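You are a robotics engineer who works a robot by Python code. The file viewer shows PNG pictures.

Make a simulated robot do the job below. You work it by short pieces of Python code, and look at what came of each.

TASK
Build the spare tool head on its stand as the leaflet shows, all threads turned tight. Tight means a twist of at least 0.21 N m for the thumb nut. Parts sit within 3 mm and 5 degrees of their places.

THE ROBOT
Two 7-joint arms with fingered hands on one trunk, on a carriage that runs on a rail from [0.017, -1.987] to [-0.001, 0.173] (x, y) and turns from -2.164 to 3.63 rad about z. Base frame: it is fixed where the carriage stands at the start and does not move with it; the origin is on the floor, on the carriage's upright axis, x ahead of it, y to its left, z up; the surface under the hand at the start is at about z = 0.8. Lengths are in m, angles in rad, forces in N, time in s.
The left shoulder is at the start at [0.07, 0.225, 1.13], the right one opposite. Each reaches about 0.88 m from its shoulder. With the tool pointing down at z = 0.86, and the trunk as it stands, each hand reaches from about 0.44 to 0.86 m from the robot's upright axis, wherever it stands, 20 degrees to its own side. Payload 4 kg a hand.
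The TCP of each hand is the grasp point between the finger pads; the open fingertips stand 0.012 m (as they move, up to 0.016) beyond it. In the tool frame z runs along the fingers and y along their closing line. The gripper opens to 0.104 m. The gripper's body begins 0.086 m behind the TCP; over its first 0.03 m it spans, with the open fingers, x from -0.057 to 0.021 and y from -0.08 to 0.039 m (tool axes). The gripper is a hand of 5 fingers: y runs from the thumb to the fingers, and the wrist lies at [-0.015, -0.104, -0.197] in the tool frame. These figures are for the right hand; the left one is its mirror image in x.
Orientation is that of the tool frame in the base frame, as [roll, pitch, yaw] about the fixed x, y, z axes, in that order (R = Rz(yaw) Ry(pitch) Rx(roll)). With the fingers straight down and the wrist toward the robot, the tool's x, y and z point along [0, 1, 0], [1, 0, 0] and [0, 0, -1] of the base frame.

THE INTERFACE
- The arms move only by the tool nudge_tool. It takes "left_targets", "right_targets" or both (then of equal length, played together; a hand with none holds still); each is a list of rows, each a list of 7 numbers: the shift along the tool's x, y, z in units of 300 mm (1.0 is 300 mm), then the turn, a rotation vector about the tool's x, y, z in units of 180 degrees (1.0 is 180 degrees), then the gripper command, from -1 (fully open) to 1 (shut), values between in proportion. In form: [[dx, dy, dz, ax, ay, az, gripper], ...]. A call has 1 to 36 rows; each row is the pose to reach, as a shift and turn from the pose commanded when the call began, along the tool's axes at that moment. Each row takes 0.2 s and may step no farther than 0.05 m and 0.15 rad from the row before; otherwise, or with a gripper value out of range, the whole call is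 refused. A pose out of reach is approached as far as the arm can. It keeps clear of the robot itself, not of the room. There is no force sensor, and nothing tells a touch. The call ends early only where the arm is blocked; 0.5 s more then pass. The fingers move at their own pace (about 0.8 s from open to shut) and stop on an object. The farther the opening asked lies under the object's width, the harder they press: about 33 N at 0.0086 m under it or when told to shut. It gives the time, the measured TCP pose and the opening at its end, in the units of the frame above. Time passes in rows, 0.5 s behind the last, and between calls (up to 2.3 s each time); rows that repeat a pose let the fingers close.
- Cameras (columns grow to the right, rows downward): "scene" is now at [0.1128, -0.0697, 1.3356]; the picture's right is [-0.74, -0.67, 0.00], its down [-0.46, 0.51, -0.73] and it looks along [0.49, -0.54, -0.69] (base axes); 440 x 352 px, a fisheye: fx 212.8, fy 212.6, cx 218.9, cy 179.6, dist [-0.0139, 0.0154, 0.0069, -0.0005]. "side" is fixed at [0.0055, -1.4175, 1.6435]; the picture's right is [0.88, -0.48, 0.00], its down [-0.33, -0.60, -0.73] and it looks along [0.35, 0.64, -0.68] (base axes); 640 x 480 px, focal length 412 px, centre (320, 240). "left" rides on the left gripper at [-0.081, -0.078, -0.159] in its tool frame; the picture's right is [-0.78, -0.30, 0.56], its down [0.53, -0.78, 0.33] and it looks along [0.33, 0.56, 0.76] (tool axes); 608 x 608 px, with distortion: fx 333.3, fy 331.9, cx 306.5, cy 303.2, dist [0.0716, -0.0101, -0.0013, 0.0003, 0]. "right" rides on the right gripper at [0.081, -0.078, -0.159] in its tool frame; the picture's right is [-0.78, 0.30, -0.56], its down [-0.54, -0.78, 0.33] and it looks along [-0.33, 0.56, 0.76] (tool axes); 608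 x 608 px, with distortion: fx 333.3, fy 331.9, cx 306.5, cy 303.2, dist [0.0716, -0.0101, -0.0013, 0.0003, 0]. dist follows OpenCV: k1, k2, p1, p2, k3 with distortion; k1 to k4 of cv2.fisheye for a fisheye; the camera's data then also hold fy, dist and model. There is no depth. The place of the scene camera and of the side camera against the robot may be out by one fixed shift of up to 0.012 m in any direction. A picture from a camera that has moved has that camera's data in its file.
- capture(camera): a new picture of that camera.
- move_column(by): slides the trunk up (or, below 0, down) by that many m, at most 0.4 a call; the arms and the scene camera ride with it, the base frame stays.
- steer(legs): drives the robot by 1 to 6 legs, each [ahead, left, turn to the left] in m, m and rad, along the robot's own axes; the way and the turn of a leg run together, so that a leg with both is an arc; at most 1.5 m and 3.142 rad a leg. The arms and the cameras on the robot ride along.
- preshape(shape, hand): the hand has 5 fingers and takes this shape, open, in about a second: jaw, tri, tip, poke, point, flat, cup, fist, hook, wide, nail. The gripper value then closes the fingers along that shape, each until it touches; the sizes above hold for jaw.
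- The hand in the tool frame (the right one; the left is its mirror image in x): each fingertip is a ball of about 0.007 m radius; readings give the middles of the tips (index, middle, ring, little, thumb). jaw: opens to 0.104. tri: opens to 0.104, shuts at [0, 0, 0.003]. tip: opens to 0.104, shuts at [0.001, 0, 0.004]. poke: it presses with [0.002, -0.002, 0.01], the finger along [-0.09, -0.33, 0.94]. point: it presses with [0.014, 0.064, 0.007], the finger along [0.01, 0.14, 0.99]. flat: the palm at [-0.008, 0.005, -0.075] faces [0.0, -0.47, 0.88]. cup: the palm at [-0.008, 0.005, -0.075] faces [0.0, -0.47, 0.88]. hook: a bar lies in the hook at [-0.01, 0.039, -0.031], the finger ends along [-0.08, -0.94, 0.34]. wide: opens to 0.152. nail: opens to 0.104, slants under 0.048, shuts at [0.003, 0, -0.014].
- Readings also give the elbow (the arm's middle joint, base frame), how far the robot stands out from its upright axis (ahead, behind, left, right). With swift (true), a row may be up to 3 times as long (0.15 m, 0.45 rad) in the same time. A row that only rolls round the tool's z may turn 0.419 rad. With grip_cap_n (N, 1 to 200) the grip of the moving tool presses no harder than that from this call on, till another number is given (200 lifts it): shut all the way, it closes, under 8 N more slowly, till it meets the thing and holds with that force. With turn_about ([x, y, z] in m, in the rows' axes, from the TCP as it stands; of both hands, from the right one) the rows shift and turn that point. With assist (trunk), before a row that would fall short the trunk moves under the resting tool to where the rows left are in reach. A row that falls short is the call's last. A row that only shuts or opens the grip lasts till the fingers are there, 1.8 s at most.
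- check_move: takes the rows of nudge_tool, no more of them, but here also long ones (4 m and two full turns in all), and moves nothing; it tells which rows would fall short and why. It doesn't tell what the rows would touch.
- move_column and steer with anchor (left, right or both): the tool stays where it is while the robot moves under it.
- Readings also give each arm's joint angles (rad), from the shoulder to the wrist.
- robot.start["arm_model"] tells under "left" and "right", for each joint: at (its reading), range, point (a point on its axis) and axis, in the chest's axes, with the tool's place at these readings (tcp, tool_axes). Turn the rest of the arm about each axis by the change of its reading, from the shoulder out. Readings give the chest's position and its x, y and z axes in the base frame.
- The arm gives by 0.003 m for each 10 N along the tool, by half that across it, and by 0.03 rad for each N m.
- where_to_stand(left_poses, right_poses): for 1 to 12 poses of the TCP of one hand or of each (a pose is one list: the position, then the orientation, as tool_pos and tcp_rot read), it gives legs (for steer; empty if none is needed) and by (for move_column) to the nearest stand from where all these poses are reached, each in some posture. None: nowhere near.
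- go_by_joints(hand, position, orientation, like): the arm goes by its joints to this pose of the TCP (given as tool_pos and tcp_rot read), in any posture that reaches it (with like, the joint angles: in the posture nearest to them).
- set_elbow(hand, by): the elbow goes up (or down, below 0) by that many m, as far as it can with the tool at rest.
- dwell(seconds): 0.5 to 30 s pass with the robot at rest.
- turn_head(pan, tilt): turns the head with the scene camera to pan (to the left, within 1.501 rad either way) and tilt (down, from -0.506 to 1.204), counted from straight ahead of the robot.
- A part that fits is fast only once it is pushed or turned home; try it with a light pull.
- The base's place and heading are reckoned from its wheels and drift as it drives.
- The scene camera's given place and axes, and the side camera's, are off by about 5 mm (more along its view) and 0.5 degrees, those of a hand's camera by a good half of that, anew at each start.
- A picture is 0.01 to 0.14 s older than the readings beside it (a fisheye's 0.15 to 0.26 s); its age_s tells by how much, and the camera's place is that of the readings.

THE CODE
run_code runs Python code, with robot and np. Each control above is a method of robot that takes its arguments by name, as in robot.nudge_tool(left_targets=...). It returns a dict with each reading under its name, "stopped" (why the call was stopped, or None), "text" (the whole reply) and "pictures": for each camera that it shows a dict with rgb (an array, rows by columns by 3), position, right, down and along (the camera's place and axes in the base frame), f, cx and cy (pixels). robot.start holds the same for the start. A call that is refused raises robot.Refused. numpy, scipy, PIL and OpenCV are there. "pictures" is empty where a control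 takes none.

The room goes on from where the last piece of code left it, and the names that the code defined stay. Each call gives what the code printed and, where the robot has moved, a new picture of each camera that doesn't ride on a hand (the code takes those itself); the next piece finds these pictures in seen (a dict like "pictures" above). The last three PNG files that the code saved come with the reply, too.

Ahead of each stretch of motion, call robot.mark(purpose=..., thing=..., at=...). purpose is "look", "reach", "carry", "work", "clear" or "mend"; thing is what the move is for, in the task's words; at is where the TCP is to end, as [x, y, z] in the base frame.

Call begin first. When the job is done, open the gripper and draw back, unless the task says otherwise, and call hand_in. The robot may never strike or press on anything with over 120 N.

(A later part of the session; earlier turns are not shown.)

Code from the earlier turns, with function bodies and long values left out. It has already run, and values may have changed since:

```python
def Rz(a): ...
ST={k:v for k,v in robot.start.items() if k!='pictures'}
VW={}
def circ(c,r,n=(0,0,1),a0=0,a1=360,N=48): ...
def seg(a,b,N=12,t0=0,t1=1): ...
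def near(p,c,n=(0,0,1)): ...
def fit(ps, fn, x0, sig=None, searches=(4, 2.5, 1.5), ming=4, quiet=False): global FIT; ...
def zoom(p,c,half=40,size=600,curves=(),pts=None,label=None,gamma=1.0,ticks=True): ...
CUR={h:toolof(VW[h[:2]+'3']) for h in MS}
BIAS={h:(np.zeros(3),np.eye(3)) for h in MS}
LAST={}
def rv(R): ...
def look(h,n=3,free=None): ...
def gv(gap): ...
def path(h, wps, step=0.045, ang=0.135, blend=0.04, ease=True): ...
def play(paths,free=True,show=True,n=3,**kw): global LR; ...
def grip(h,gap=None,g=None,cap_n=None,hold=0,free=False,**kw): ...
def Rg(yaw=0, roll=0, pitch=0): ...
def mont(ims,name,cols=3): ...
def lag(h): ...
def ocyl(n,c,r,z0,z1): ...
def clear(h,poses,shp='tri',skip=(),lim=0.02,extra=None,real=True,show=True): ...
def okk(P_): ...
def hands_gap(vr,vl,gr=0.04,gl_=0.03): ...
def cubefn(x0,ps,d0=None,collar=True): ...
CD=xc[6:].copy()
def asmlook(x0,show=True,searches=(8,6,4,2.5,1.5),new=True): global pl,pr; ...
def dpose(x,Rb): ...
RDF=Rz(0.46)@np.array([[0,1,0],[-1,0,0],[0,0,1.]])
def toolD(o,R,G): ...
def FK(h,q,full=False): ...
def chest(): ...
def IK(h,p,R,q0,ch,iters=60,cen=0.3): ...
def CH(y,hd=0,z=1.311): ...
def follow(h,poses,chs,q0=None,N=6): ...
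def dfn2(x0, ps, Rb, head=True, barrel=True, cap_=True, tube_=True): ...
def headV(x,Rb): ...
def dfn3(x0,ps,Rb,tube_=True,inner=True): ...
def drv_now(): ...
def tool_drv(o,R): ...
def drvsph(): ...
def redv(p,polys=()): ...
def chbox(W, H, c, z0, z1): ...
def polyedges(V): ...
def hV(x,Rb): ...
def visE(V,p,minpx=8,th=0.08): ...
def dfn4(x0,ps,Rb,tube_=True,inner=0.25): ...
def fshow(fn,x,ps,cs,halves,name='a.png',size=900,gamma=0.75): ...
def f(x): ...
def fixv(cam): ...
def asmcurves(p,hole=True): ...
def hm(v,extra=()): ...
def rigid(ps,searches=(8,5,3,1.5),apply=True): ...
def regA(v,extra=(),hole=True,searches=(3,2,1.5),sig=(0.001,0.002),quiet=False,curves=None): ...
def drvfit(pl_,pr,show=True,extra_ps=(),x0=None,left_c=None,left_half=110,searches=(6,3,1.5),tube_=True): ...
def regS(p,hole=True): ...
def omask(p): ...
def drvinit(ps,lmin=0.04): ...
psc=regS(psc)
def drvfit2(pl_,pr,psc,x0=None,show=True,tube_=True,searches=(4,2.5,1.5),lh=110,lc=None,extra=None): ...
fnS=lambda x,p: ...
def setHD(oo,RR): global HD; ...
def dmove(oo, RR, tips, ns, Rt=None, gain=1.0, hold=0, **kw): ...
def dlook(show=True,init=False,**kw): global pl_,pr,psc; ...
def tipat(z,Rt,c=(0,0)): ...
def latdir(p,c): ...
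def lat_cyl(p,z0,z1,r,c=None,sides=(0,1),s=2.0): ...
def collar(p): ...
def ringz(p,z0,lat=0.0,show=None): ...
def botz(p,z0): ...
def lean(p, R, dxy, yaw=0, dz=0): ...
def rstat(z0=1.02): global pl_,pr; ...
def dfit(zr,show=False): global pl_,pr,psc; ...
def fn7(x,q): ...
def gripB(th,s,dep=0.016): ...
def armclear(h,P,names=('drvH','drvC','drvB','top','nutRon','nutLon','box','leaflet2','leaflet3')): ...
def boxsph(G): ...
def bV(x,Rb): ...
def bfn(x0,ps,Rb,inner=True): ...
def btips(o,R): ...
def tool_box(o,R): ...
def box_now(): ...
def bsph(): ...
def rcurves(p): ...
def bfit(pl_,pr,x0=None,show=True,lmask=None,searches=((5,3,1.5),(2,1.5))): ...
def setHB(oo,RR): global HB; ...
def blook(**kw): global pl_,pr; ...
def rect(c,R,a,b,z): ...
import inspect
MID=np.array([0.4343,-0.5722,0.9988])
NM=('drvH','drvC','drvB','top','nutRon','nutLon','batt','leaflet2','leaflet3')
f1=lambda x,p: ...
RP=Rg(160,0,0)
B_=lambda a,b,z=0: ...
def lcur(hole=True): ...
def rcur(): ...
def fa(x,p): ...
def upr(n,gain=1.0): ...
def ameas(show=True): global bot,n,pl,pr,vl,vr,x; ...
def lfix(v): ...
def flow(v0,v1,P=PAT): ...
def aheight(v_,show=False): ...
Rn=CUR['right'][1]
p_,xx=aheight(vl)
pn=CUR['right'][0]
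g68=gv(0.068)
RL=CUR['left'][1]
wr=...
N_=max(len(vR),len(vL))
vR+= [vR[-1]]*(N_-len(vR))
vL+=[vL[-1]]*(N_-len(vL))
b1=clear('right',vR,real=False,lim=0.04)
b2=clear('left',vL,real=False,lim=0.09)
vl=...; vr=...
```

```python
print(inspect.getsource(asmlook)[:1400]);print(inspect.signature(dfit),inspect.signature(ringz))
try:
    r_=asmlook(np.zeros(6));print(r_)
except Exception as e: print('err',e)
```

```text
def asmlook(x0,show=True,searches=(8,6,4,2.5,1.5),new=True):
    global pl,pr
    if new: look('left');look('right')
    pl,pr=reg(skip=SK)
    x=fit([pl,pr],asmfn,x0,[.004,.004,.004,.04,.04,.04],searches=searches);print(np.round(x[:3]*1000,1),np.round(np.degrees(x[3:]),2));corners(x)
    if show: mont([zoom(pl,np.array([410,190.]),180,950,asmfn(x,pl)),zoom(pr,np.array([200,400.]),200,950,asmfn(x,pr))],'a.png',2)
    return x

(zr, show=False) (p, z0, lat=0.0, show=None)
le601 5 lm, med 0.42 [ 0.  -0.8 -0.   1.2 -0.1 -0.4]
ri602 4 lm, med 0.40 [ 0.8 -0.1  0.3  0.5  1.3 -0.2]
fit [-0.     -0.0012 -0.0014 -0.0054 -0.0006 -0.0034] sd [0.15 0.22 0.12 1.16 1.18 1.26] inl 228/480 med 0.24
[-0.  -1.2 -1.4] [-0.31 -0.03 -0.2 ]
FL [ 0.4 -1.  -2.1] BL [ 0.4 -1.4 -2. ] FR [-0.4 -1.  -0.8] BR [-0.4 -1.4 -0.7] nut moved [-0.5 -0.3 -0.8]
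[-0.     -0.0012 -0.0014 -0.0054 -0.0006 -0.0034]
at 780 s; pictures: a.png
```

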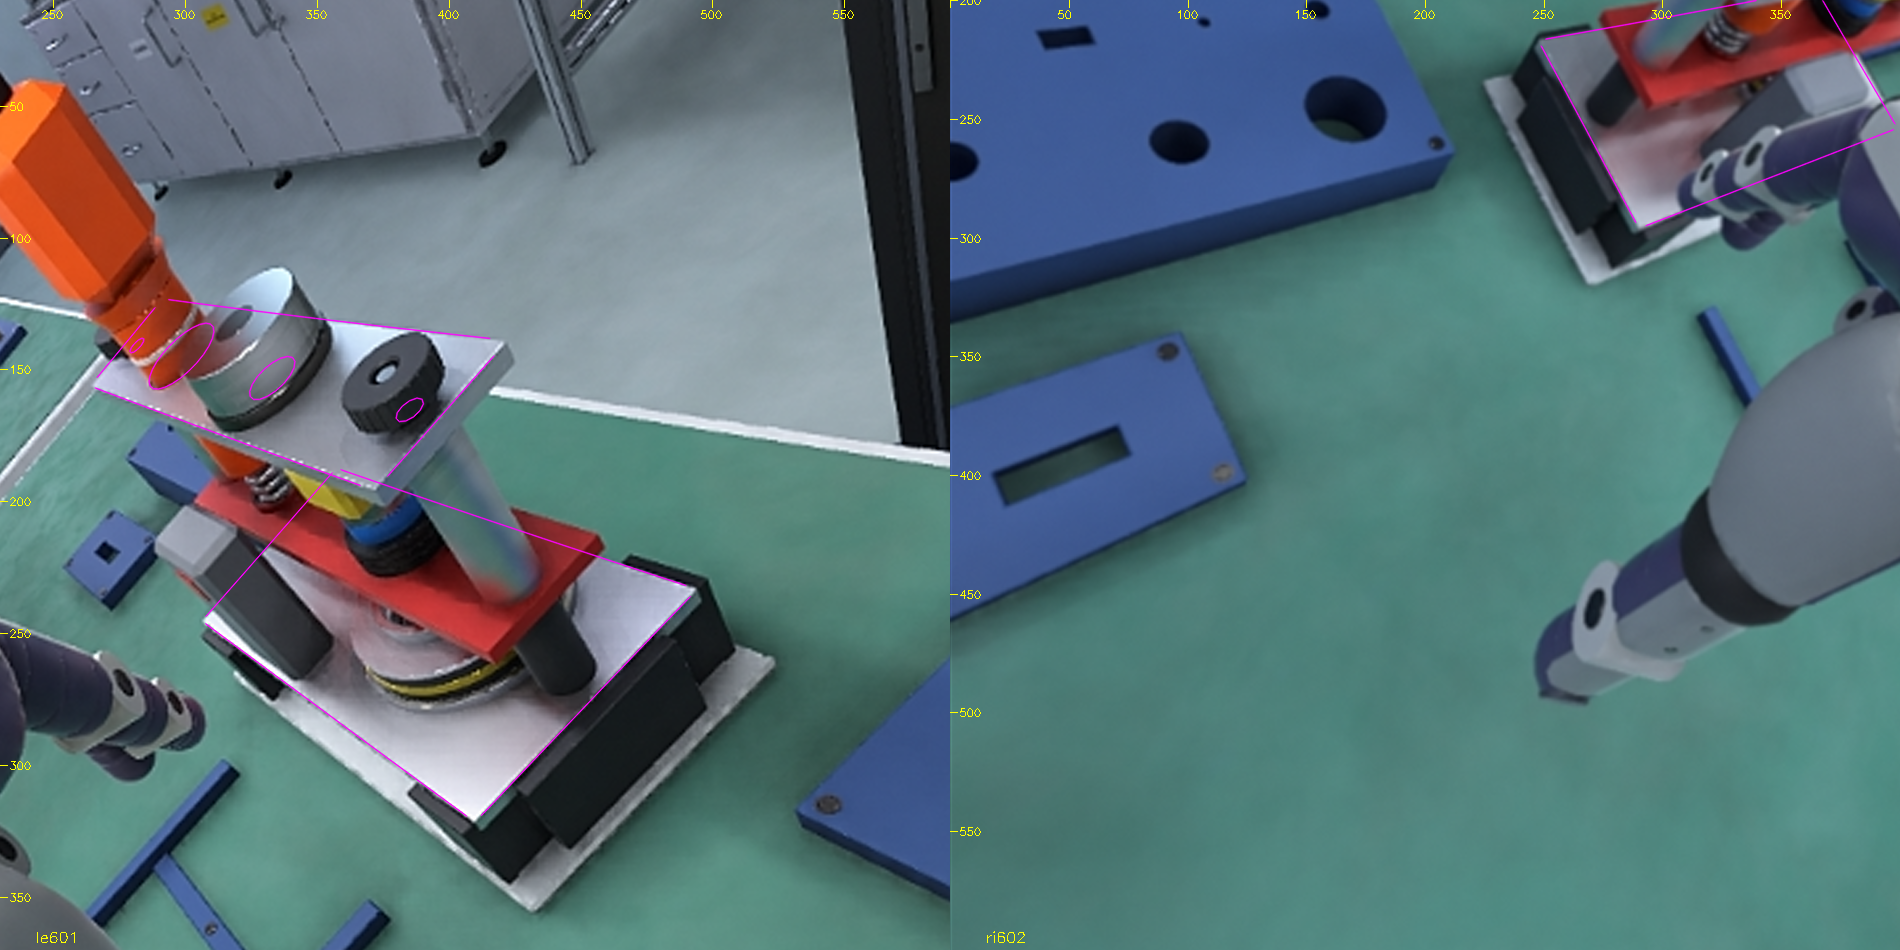

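```python
vl=LAST['left'];vr=LAST['right']
pl=regA(vl,hole=False,searches=(4,3,1.5),sig=(0.0015,0.003));pr=regA(vr,hole=False,searches=(4,3,1.5),sig=(0.0015,0.003))
try:
    cap=robot.capture(camera='scene');
except Exception as e: print(e)
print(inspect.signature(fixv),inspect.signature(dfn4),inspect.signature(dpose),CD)
o0=np.array([0.4353,-0.6514,1.0123-0.1068])
res=[]
for yw in (-4,0,4):
    R0=Rz(yw)@RDF;xx=np.r_[o0,0,0,0]
    for s in ((5,3,1.5),(2.5,1.5)):
        f0=dfn4(xx,[pl,pr],R0,tube_=False);xx=fit([pl,pr],f0,xx,[0.004,0.004,0.004,0.04,0.04,0.08],searches=s,ming=2,quiet=True)
    oo,RR=dpose(xx,R0);print(yw,oo.round(4),np.round(rv(RR@RDF.T),2),FIT['inl'],FIT['tot'],round(FIT['med'],2))
ims=[zoom(p,np.array([0.435,-0.652,1.04]),half=h_,size=700,curves=f0(xx,p)) for p,h_ in((pl,90),(pr,110))]
xc=np.array([0.4332,-0.5519,0.9406,0,0,0.008]);
try:
    xc=fit([pl,pr],cubefn(xc,[pl,pr],CD,False),xc,[0.001,0.001,0.001,0.02,0.02,0.1],searches=(3,2,1.2),ming=5);print(np.degrees(xc[3:6]))
    ims+=[zoom(p,xc[:3]+[0,0,0.015],45,700,FIT['fn'](xc,p),gamma=0.8) for p in (pl,pr)]
except Exception as e: print('err',e)
mont(ims,'a.png',cols=2)
```

```text
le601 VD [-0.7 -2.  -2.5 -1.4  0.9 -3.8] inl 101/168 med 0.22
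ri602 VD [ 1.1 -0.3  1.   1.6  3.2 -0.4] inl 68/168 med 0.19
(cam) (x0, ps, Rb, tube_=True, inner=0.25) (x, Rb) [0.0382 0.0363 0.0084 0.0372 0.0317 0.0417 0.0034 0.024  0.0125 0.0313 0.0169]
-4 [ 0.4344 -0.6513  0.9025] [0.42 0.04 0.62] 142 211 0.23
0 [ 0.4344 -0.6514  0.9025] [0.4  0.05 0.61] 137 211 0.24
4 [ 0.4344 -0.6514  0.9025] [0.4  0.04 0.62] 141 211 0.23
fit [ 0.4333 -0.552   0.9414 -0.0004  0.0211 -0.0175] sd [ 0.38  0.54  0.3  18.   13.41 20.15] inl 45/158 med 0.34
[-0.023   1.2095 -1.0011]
at 782 s; pictures: a.png
```

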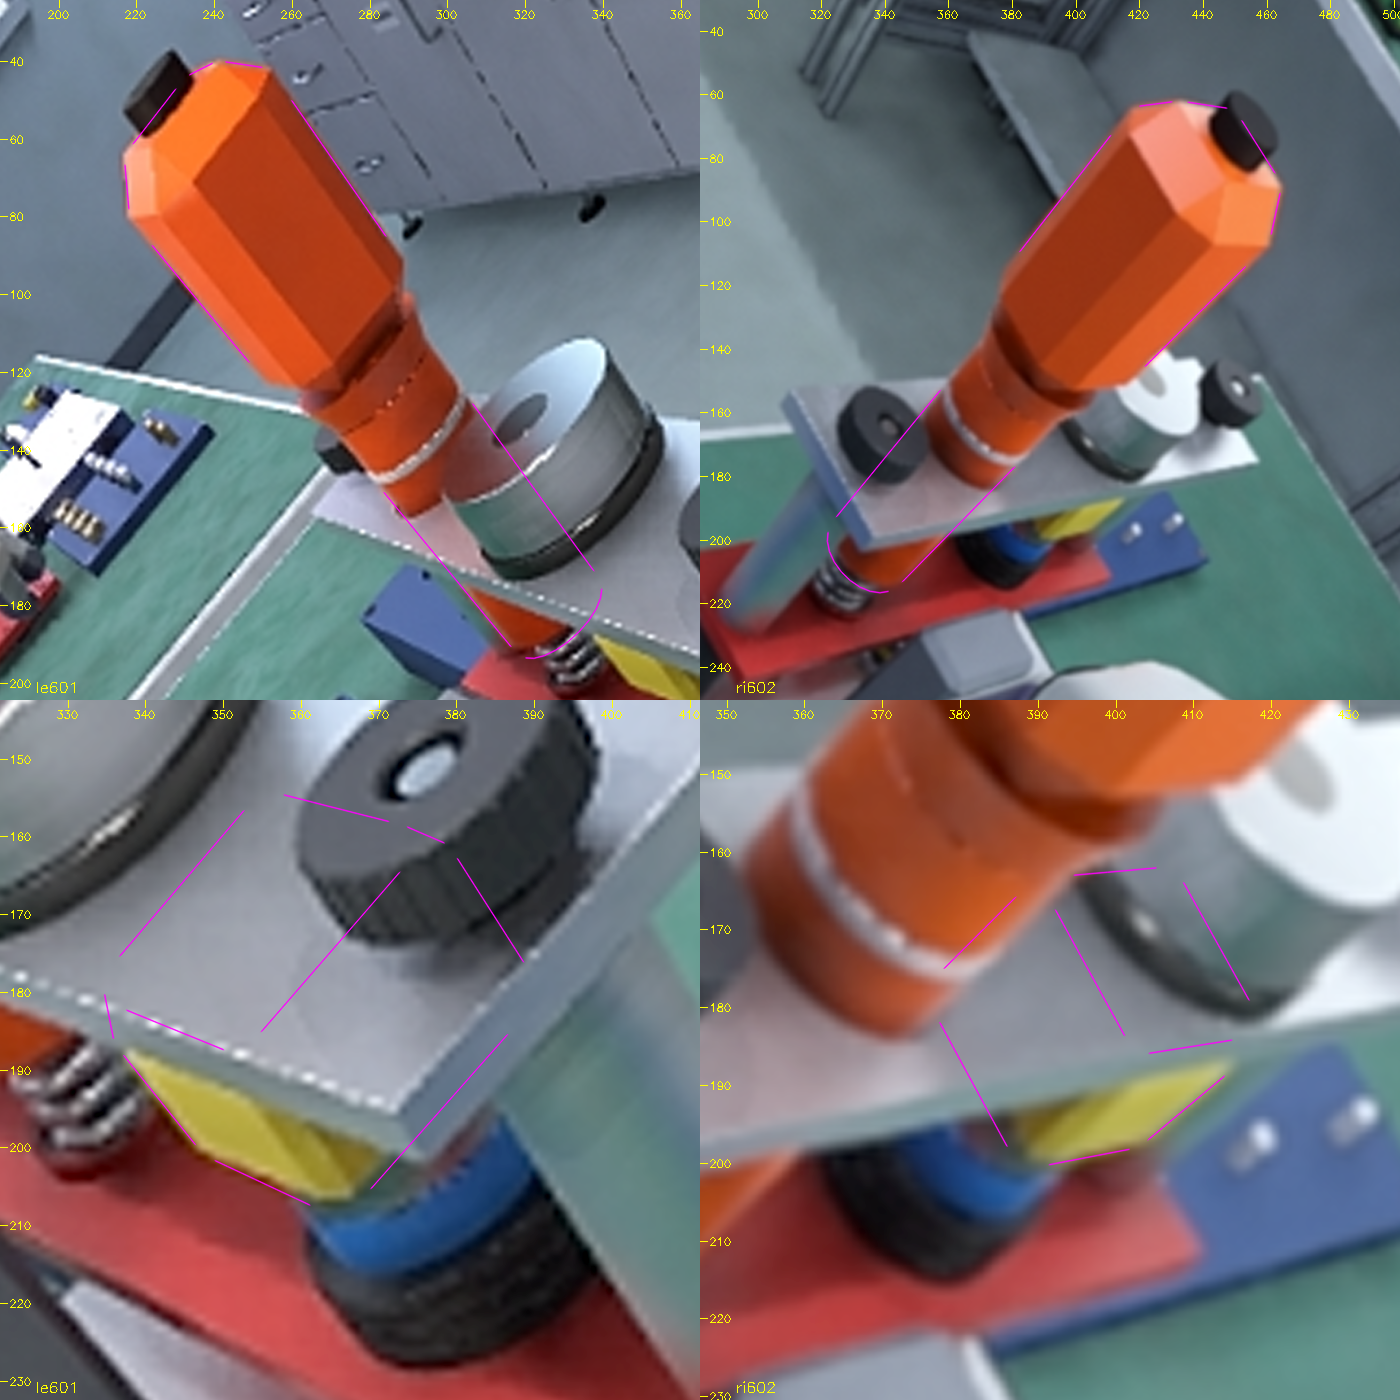

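```python
p5=regA('le595',curves=lcur(False),searches=(4,2.5,1.5),sig=(0.002,0.003))
p6=regA(vl,curves=lcur(False),searches=(4,2.5,1.5),sig=(0.002,0.003))
for nm,p in (('le561',regA('le561',curves=lcur(True),searches=(4,2.5,1.5),sig=(0.002,0.003),quiet=True)),('le564',regA('le564',curves=lcur(True),searches=(4,2.5,1.5),sig=(0.002,0.003),quiet=True)),(vl,p6)):
    try: print(nm,ringz(p,1.012))
    except Exception as e: print('err',e)
w,l,z0,z1,wt,zc,c,lw,l0,l1,rc=CD
def cfn(x,p):
    R=Rz(np.degrees(x[3]));W=lambda q:x[:3]+np.asarray(q)@R.T
    return [seg(W([w/2,-l/2+c,z0]),W([w/2,l/2-c,z0]),20,0.08,0.92),seg(W([w/2-c,l/2,z0]),W([-w/2+c,l/2,z0]),14,0.08,0.7),seg(W([w/2,-l/2+c,z0]),W([w/2,-l/2+c,z0+0.016]),8,0.1,0.9)]
xc2=fit([p5],cfn,[0.4332,-0.5519,0.9413,0.008],[0.0006,0.0006,0.001,0.1],searches=(3,2,1.2),ming=3);print('cube yaw',np.degrees(xc2[3]))
psc=fixv('scene');psc=VW[psc] if isinstance(psc,str) else psc
mont([zoom(p5,xc2[:3]+[0,0,0.012],half=50,size=700,curves=cfn(xc2,p5)),zoom(psc,np.array([0.43,-0.596,0.96]),half=52,size=700,gamma=0.8)],'a.png',cols=2)
```

```text
le595 VD [-0.9 -0.8  0.4 -0.2  2.  -4. ] inl 94/104 med 0.19
le601 VD [-0.8 -2.  -2.6 -1.7  0.9 -3.5] inl 101/104 med 0.18
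err 'bool' object is not subscriptable
err 'bool' object is not subscriptable
err 'bool' object is not subscriptable
fit [ 0.4337 -0.5519  0.9403 -0.0135] sd [ 0.35  0.49  0.51 66.88] inl 15/42 med 0.10
cube yaw -0.7720064411749942
Traceback (most recent call last):
  File "code456", line 11, in <module>
    psc=fixv('scene');psc=VW[psc] if isinstance(psc,str) else psc
  File "code366", line 8, in fixv
    c=cap(cam,3);NV[0]+=1;n=cam[:2]+str(NV[0]);addview(n,c,cam);return cor(n)
TypeError: 'dict' object is not callable
at 782 s; pictures: none, as the robot has not moved
```

```python
HOLE=np.array([0.4353,-0.6514,0.9153])
def wring(p):
    f=lambda x,p:[circ(np.r_[0.435,-0.6518,x[0]+dz],0.0181,a0=near(p,np.array([0.435,-0.6518,1.012]))-55,a1=near(p,np.array([0.435,-0.6518,1.012]))+20,N=14) for dz in (0.0012,-0.0012)]
    return f
for nm,p in (('le561',hm('le561')),('le564',hm('le564')),(vl,p6)):
    try: print(nm,ringz(p,1.012))
    except Exception as e: print('err',e)
sc=robot.capture(camera='scene')['pictures']['scene']['rgb']
from PIL import Image
im=Image.fromarray(sc[160:255,140:245]).resize((945,855),Image.BICUBIC);im.save('s.png')
mont([zoom(p5,xc2[:3]+[0,0,0.012],half=50,size=700,curves=cfn(xc2,p5)),zoom(p6,np.array([0.435,-0.652,1.01]),half=35,size=700,curves=[circ(np.array([0.435,-0.6518,1.0123]),0.0181)])],'a.png',cols=2)
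```

```text
le561 (array([1.0131, 0.0004, 0.0012]), [array([[ 0.4533, -0.6543,  1.0143],
       [ 0.4535, -0.6523,  1.0143],
       [ 0.4536, -0.6503,  1.0143],
       [ 0.4533, -0.6483,  1.0143],
       [ 0.4529, -0.6463,  1.0143],
       [ 0.4523, -0.6444,  1.0143],
       [ 0.4514, -0.6426,  1.0143],
       [ 0.4503, -0.6409,  1.0143],
       [ 0.4491, -0.6393,  1.0143],
       [ 0.4476, -0.6379,  1.0143],
       [ 0.446 , -0.6366,  1.0143],
       [ 0.4443, -0.6356,  1.0143],
       [ 0.4425, -0.6347,  1.0143],
       [ 0.4406, -0.6341,  1.0143],
       [ 0.4386, -0.6336,  1.0143],
       [ 0.4366, -0.6334,  1.0143],
       [ 0.4346, -0.6335,  1.0143],
       [ 0.4326, -0.6337,  1.0143],
       [ 0.4307, -0.6342,  1.0143],
       [ 0.4288, -0.6349,  1.0143],
       [ 0.427 , -0.6358,  1.0143],
       [ 0.4253, -0.6369,  1.0143],
       [ 0.4238, -0.6382,  1.0143],
       [ 0.4224, -0.6397,  1.0143]]), array([[ 0.4533, -0.6543,  1.0118],
       [ 0.4535, -0.6523,  1.0118],
       [ 0.4536, -0.6503,  1.0118],
       [ 0.4533, -0.6483,  1.0118],
       [ 0.4529, -0.6463,  1.0118],
       [ 0.4523, -0.6444,  1.0118],
       [ 0.4514, -0.6426,  1.0118],
       [ 0.4503, -0.6409,  1.0118],
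       [ 0.4491, -0.6393,  1.0118],
       [ 0.4476, -0.6379,  1.0118],
       [ 0.446 , -0.6366,  1.0118],
       [ 0.4443, -0.6356,  1.0118],
       [ 0.4425, -0.6347,  1.0118],
       [ 0.4406, -0.6341,  1.0118],
       [ 0.4386, -0.6336,  1.0118],
       [ 0.4366, -0.6334,  1.0118],
       [ 0.4346, -0.6335,  1.0118],
       [ 0.4326, -0.6337,  1.0118],
       [ 0.4307, -0.6342,  1.0118],
       [ 0.4288, -0.6349,  1.0118],
       [ 0.427 , -0.6358,  1.0118],
       [ 0.4253, -0.6369,  1.0118],
       [ 0.4238, -0.6382,  1.0118],
       [ 0.4224, -0.6397,  1.0118]])])
le564 (array([1.0128, 0.0001, 0.0015]), [array([[ 0.453 , -0.6541,  1.0144],
       [ 0.4532, -0.6521,  1.0144],
       [ 0.4533, -0.6501,  1.0144],
       [ 0.4531, -0.6481,  1.0144],
       [ 0.4526, -0.6462,  1.0144],
       [ 0.452 , -0.6443,  1.0144],
       [ 0.4511, -0.6424,  1.0144],
       [ 0.45  , -0.6407,  1.0144],
       [ 0.4488, -0.6392,  1.0144],
       [ 0.4473, -0.6377,  1.0144],
       [ 0.4457, -0.6365,  1.0144],
       [ 0.444 , -0.6354,  1.0144],
       [ 0.4422, -0.6346,  1.0144],
       [ 0.4403, -0.6339,  1.0144],
       [ 0.4383, -0.6335,  1.0144],
       [ 0.4363, -0.6333,  1.0144],
       [ 0.4343, -0.6333,  1.0144],
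       [ 0.4323, -0.6336,  1.0144],
       [ 0.4304, -0.6341,  1.0144],
       [ 0.4285, -0.6348,  1.0144],
       [ 0.4267, -0.6357,  1.0144],
       [ 0.425 , -0.6368,  1.0144],
       [ 0.4235, -0.6381,  1.0144],
       [ 0.4221, -0.6395,  1.0144]]), array([[ 0.453 , -0.6541,  1.0113],
       [ 0.4532, -0.6521,  1.0113],
       [ 0.4533, -0.6501,  1.0113],
       [ 0.4531, -0.6481,  1.0113],
       [ 0.4526, -0.6462,  1.0113],
       [ 0.452 , -0.6443,  1.0113],
       [ 0.4511, -0.6424,  1.0113],
       [ 0.45  , -0.6407,  1.0113],
       [ 0.4488, -0.6392,  1.0113],
       [ 0.4473, -0.6377,  1.0113],
       [ 0.4457, -0.6365,  1.0113],
       [ 0.444 , -0.6354,  1.0113],
       [ 0.4422, -0.6346,  1.0113],
       [ 0.4403, -0.6339,  1.0113],
       [ 0.4383, -0.6335,  1.0113],
       [ 0.4363, -0.6333,  1.0113],
       [ 0.4343, -0.6333,  1.0113],
       [ 0.4323, -0.6336,  1.0113],
       [ 0.4304, -0.6341,  1.0113],
       [ 0.4285, -0.6348,  1.0113],
       [ 0.4267, -0.6357,  1.0113],
       [ 0.425 , -0.6368,  1.0113],
       [ 0.4235, -0.6381,  1.0113],
       [ 0.4221, -0.6395,  1.0113]])])
le601 (array([ 1.013 , -0.0005,  0.0016]), [array([[ 0.4526, -0.6507,  1.0146],
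       [ 0.4525, -0.6487,  1.0146],
       [ 0.4522, -0.6467,  1.0146],
       [ 0.4516, -0.6447,  1.0146],
       [ 0.4508, -0.6429,  1.0146],
       [ 0.4498, -0.6412,  1.0146],
       [ 0.4486, -0.6395,  1.0146],
       [ 0.4472, -0.638 ,  1.0146],
       [ 0.4457, -0.6367,  1.0146],
       [ 0.444 , -0.6356,  1.0146],
       [ 0.4423, -0.6347,  1.0146],
       [ 0.4404, -0.6339,  1.0146],
       [ 0.4384, -0.6334,  1.0146],
       [ 0.4364, -0.6332,  1.0146],
       [ 0.4344, -0.6331,  1.0146],
       [ 0.4324, -0.6333,  1.0146],
       [ 0.4304, -0.6337,  1.0146],
       [ 0.4285, -0.6343,  1.0146],
       [ 0.4267, -0.6351,  1.0146],
       [ 0.425 , -0.6362,  1.0146],
       [ 0.4234, -0.6374,  1.0146],
       [ 0.4219, -0.6388,  1.0146],
       [ 0.4207, -0.6404,  1.0146],
       [ 0.4196, -0.642 ,  1.0146]]), array([[ 0.4526, -0.6507,  1.0115],
       [ 0.4525, -0.6487,  1.0115],
       [ 0.4522, -0.6467,  1.0115],
       [ 0.4516, -0.6447,  1.0115],
       [ 0.4508, -0.6429,  1.0115],
       [ 0.4498, -0.6412,  1.0115],
       [ 0.4486, -0.6395,  1.0115],
       [ 0.4472, -0.638 ,  1.0115],
       [ 0.4457, -0.6367,  1.0115],
       [ 0.444 , -0.6356,  1.0115],
       [ 0.4423, -0.6347,  1.0115],
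       [ 0.4404, -0.6339,  1.0115],
       [ 0.4384, -0.6334,  1.0115],
       [ 0.4364, -0.6332,  1.0115],
       [ 0.4344, -0.6331,  1.0115],
       [ 0.4324, -0.6333,  1.0115],
       [ 0.4304, -0.6337,  1.0115],
       [ 0.4285, -0.6343,  1.0115],
       [ 0.4267, -0.6351,  1.0115],
       [ 0.425 , -0.6362,  1.0115],
       [ 0.4234, -0.6374,  1.0115],
       [ 0.4219, -0.6388,  1.0115],
       [ 0.4207, -0.6404,  1.0115],
       [ 0.4196, -0.642 ,  1.0115]])])
at 784 s; pictures: s.png, a.png
```

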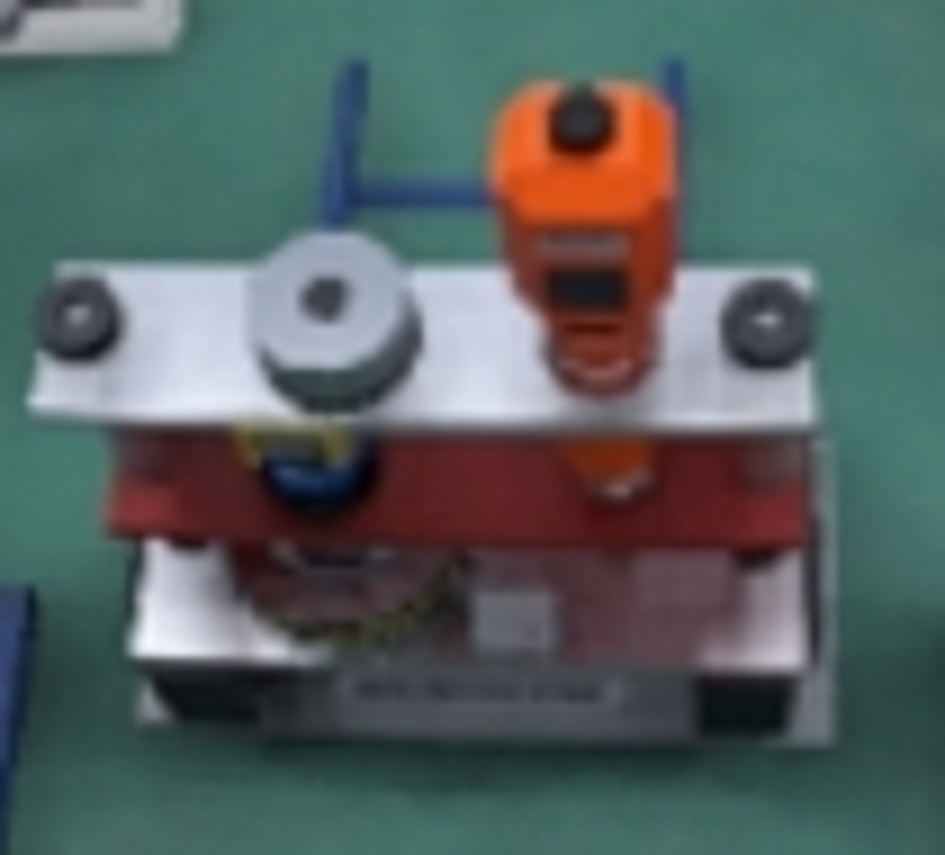

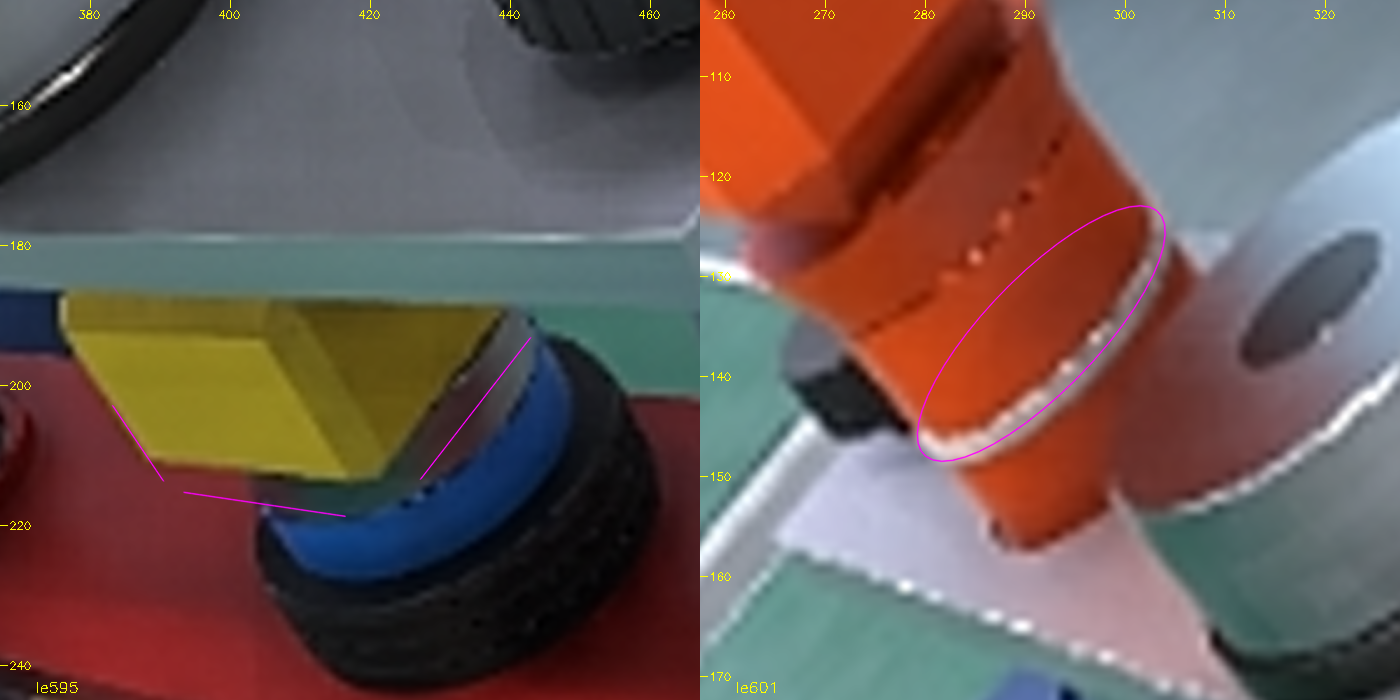

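```python
def cfn(x,p):
    R=Rz(np.degrees(x[3]));W=lambda q:x[:3]+np.asarray(q)@R.T;a,b=z0+c,z1-c
    return [seg(W([w/2,-l/2+c,a]),W([w/2,l/2-c,a]),20,0.08,0.92),seg(W([w/2,-l/2+c,b]),W([w/2,l/2-c,b]),20,0.08,0.92),seg(W([w/2-c,l/2,a]),W([-w/2+c,l/2,a]),14,0.08,0.8),seg(W([w/2,-l/2+c,a]),W([w/2,-l/2+c,b]),12,0.1,0.9),seg(W([w/2,l/2-c,a]),W([w/2,l/2-c,b]),12,0.1,0.9),seg(W([w/2-c,l/2,a]),W([w/2-c,l/2,b]),12,0.1,0.9)]
xc2=fit([p5],cfn,[0.4332,-0.5519,0.9413,0.008],[0.0006,0.0006,0.001,0.1],searches=(3,2,1.2),ming=2);print('cube yaw',np.degrees(xc2[3]))
mont([zoom(p5,xc2[:3]+[0,0,0.02],half=50,size=700,curves=cfn(xc2,p5))],'a.png',cols=1)
```

```text
fit [ 0.4334 -0.5525  0.9419  0.0078] sd [0.3  0.46 0.41 7.29] inl 79/90 med 0.26
cube yaw 0.44854779051148874
at 784 s; pictures: a.png
```

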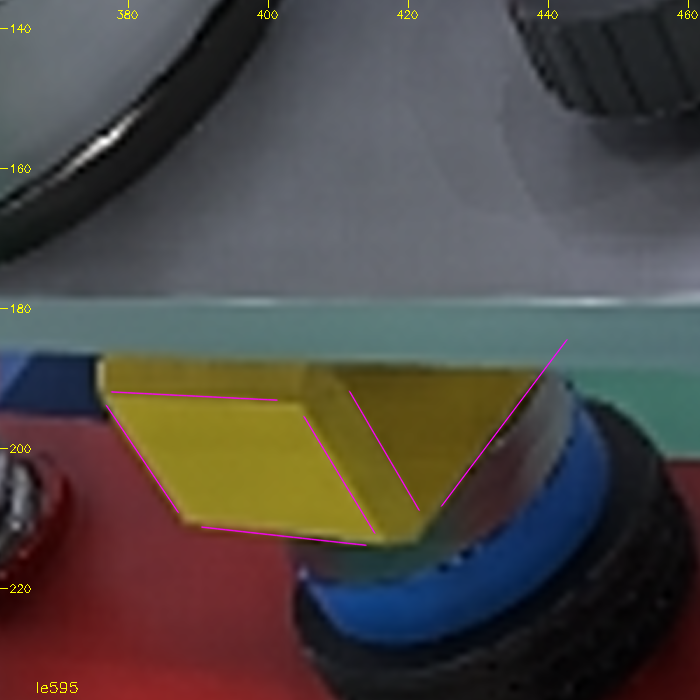

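Request:
hand_in()

```text
Handed in.
```

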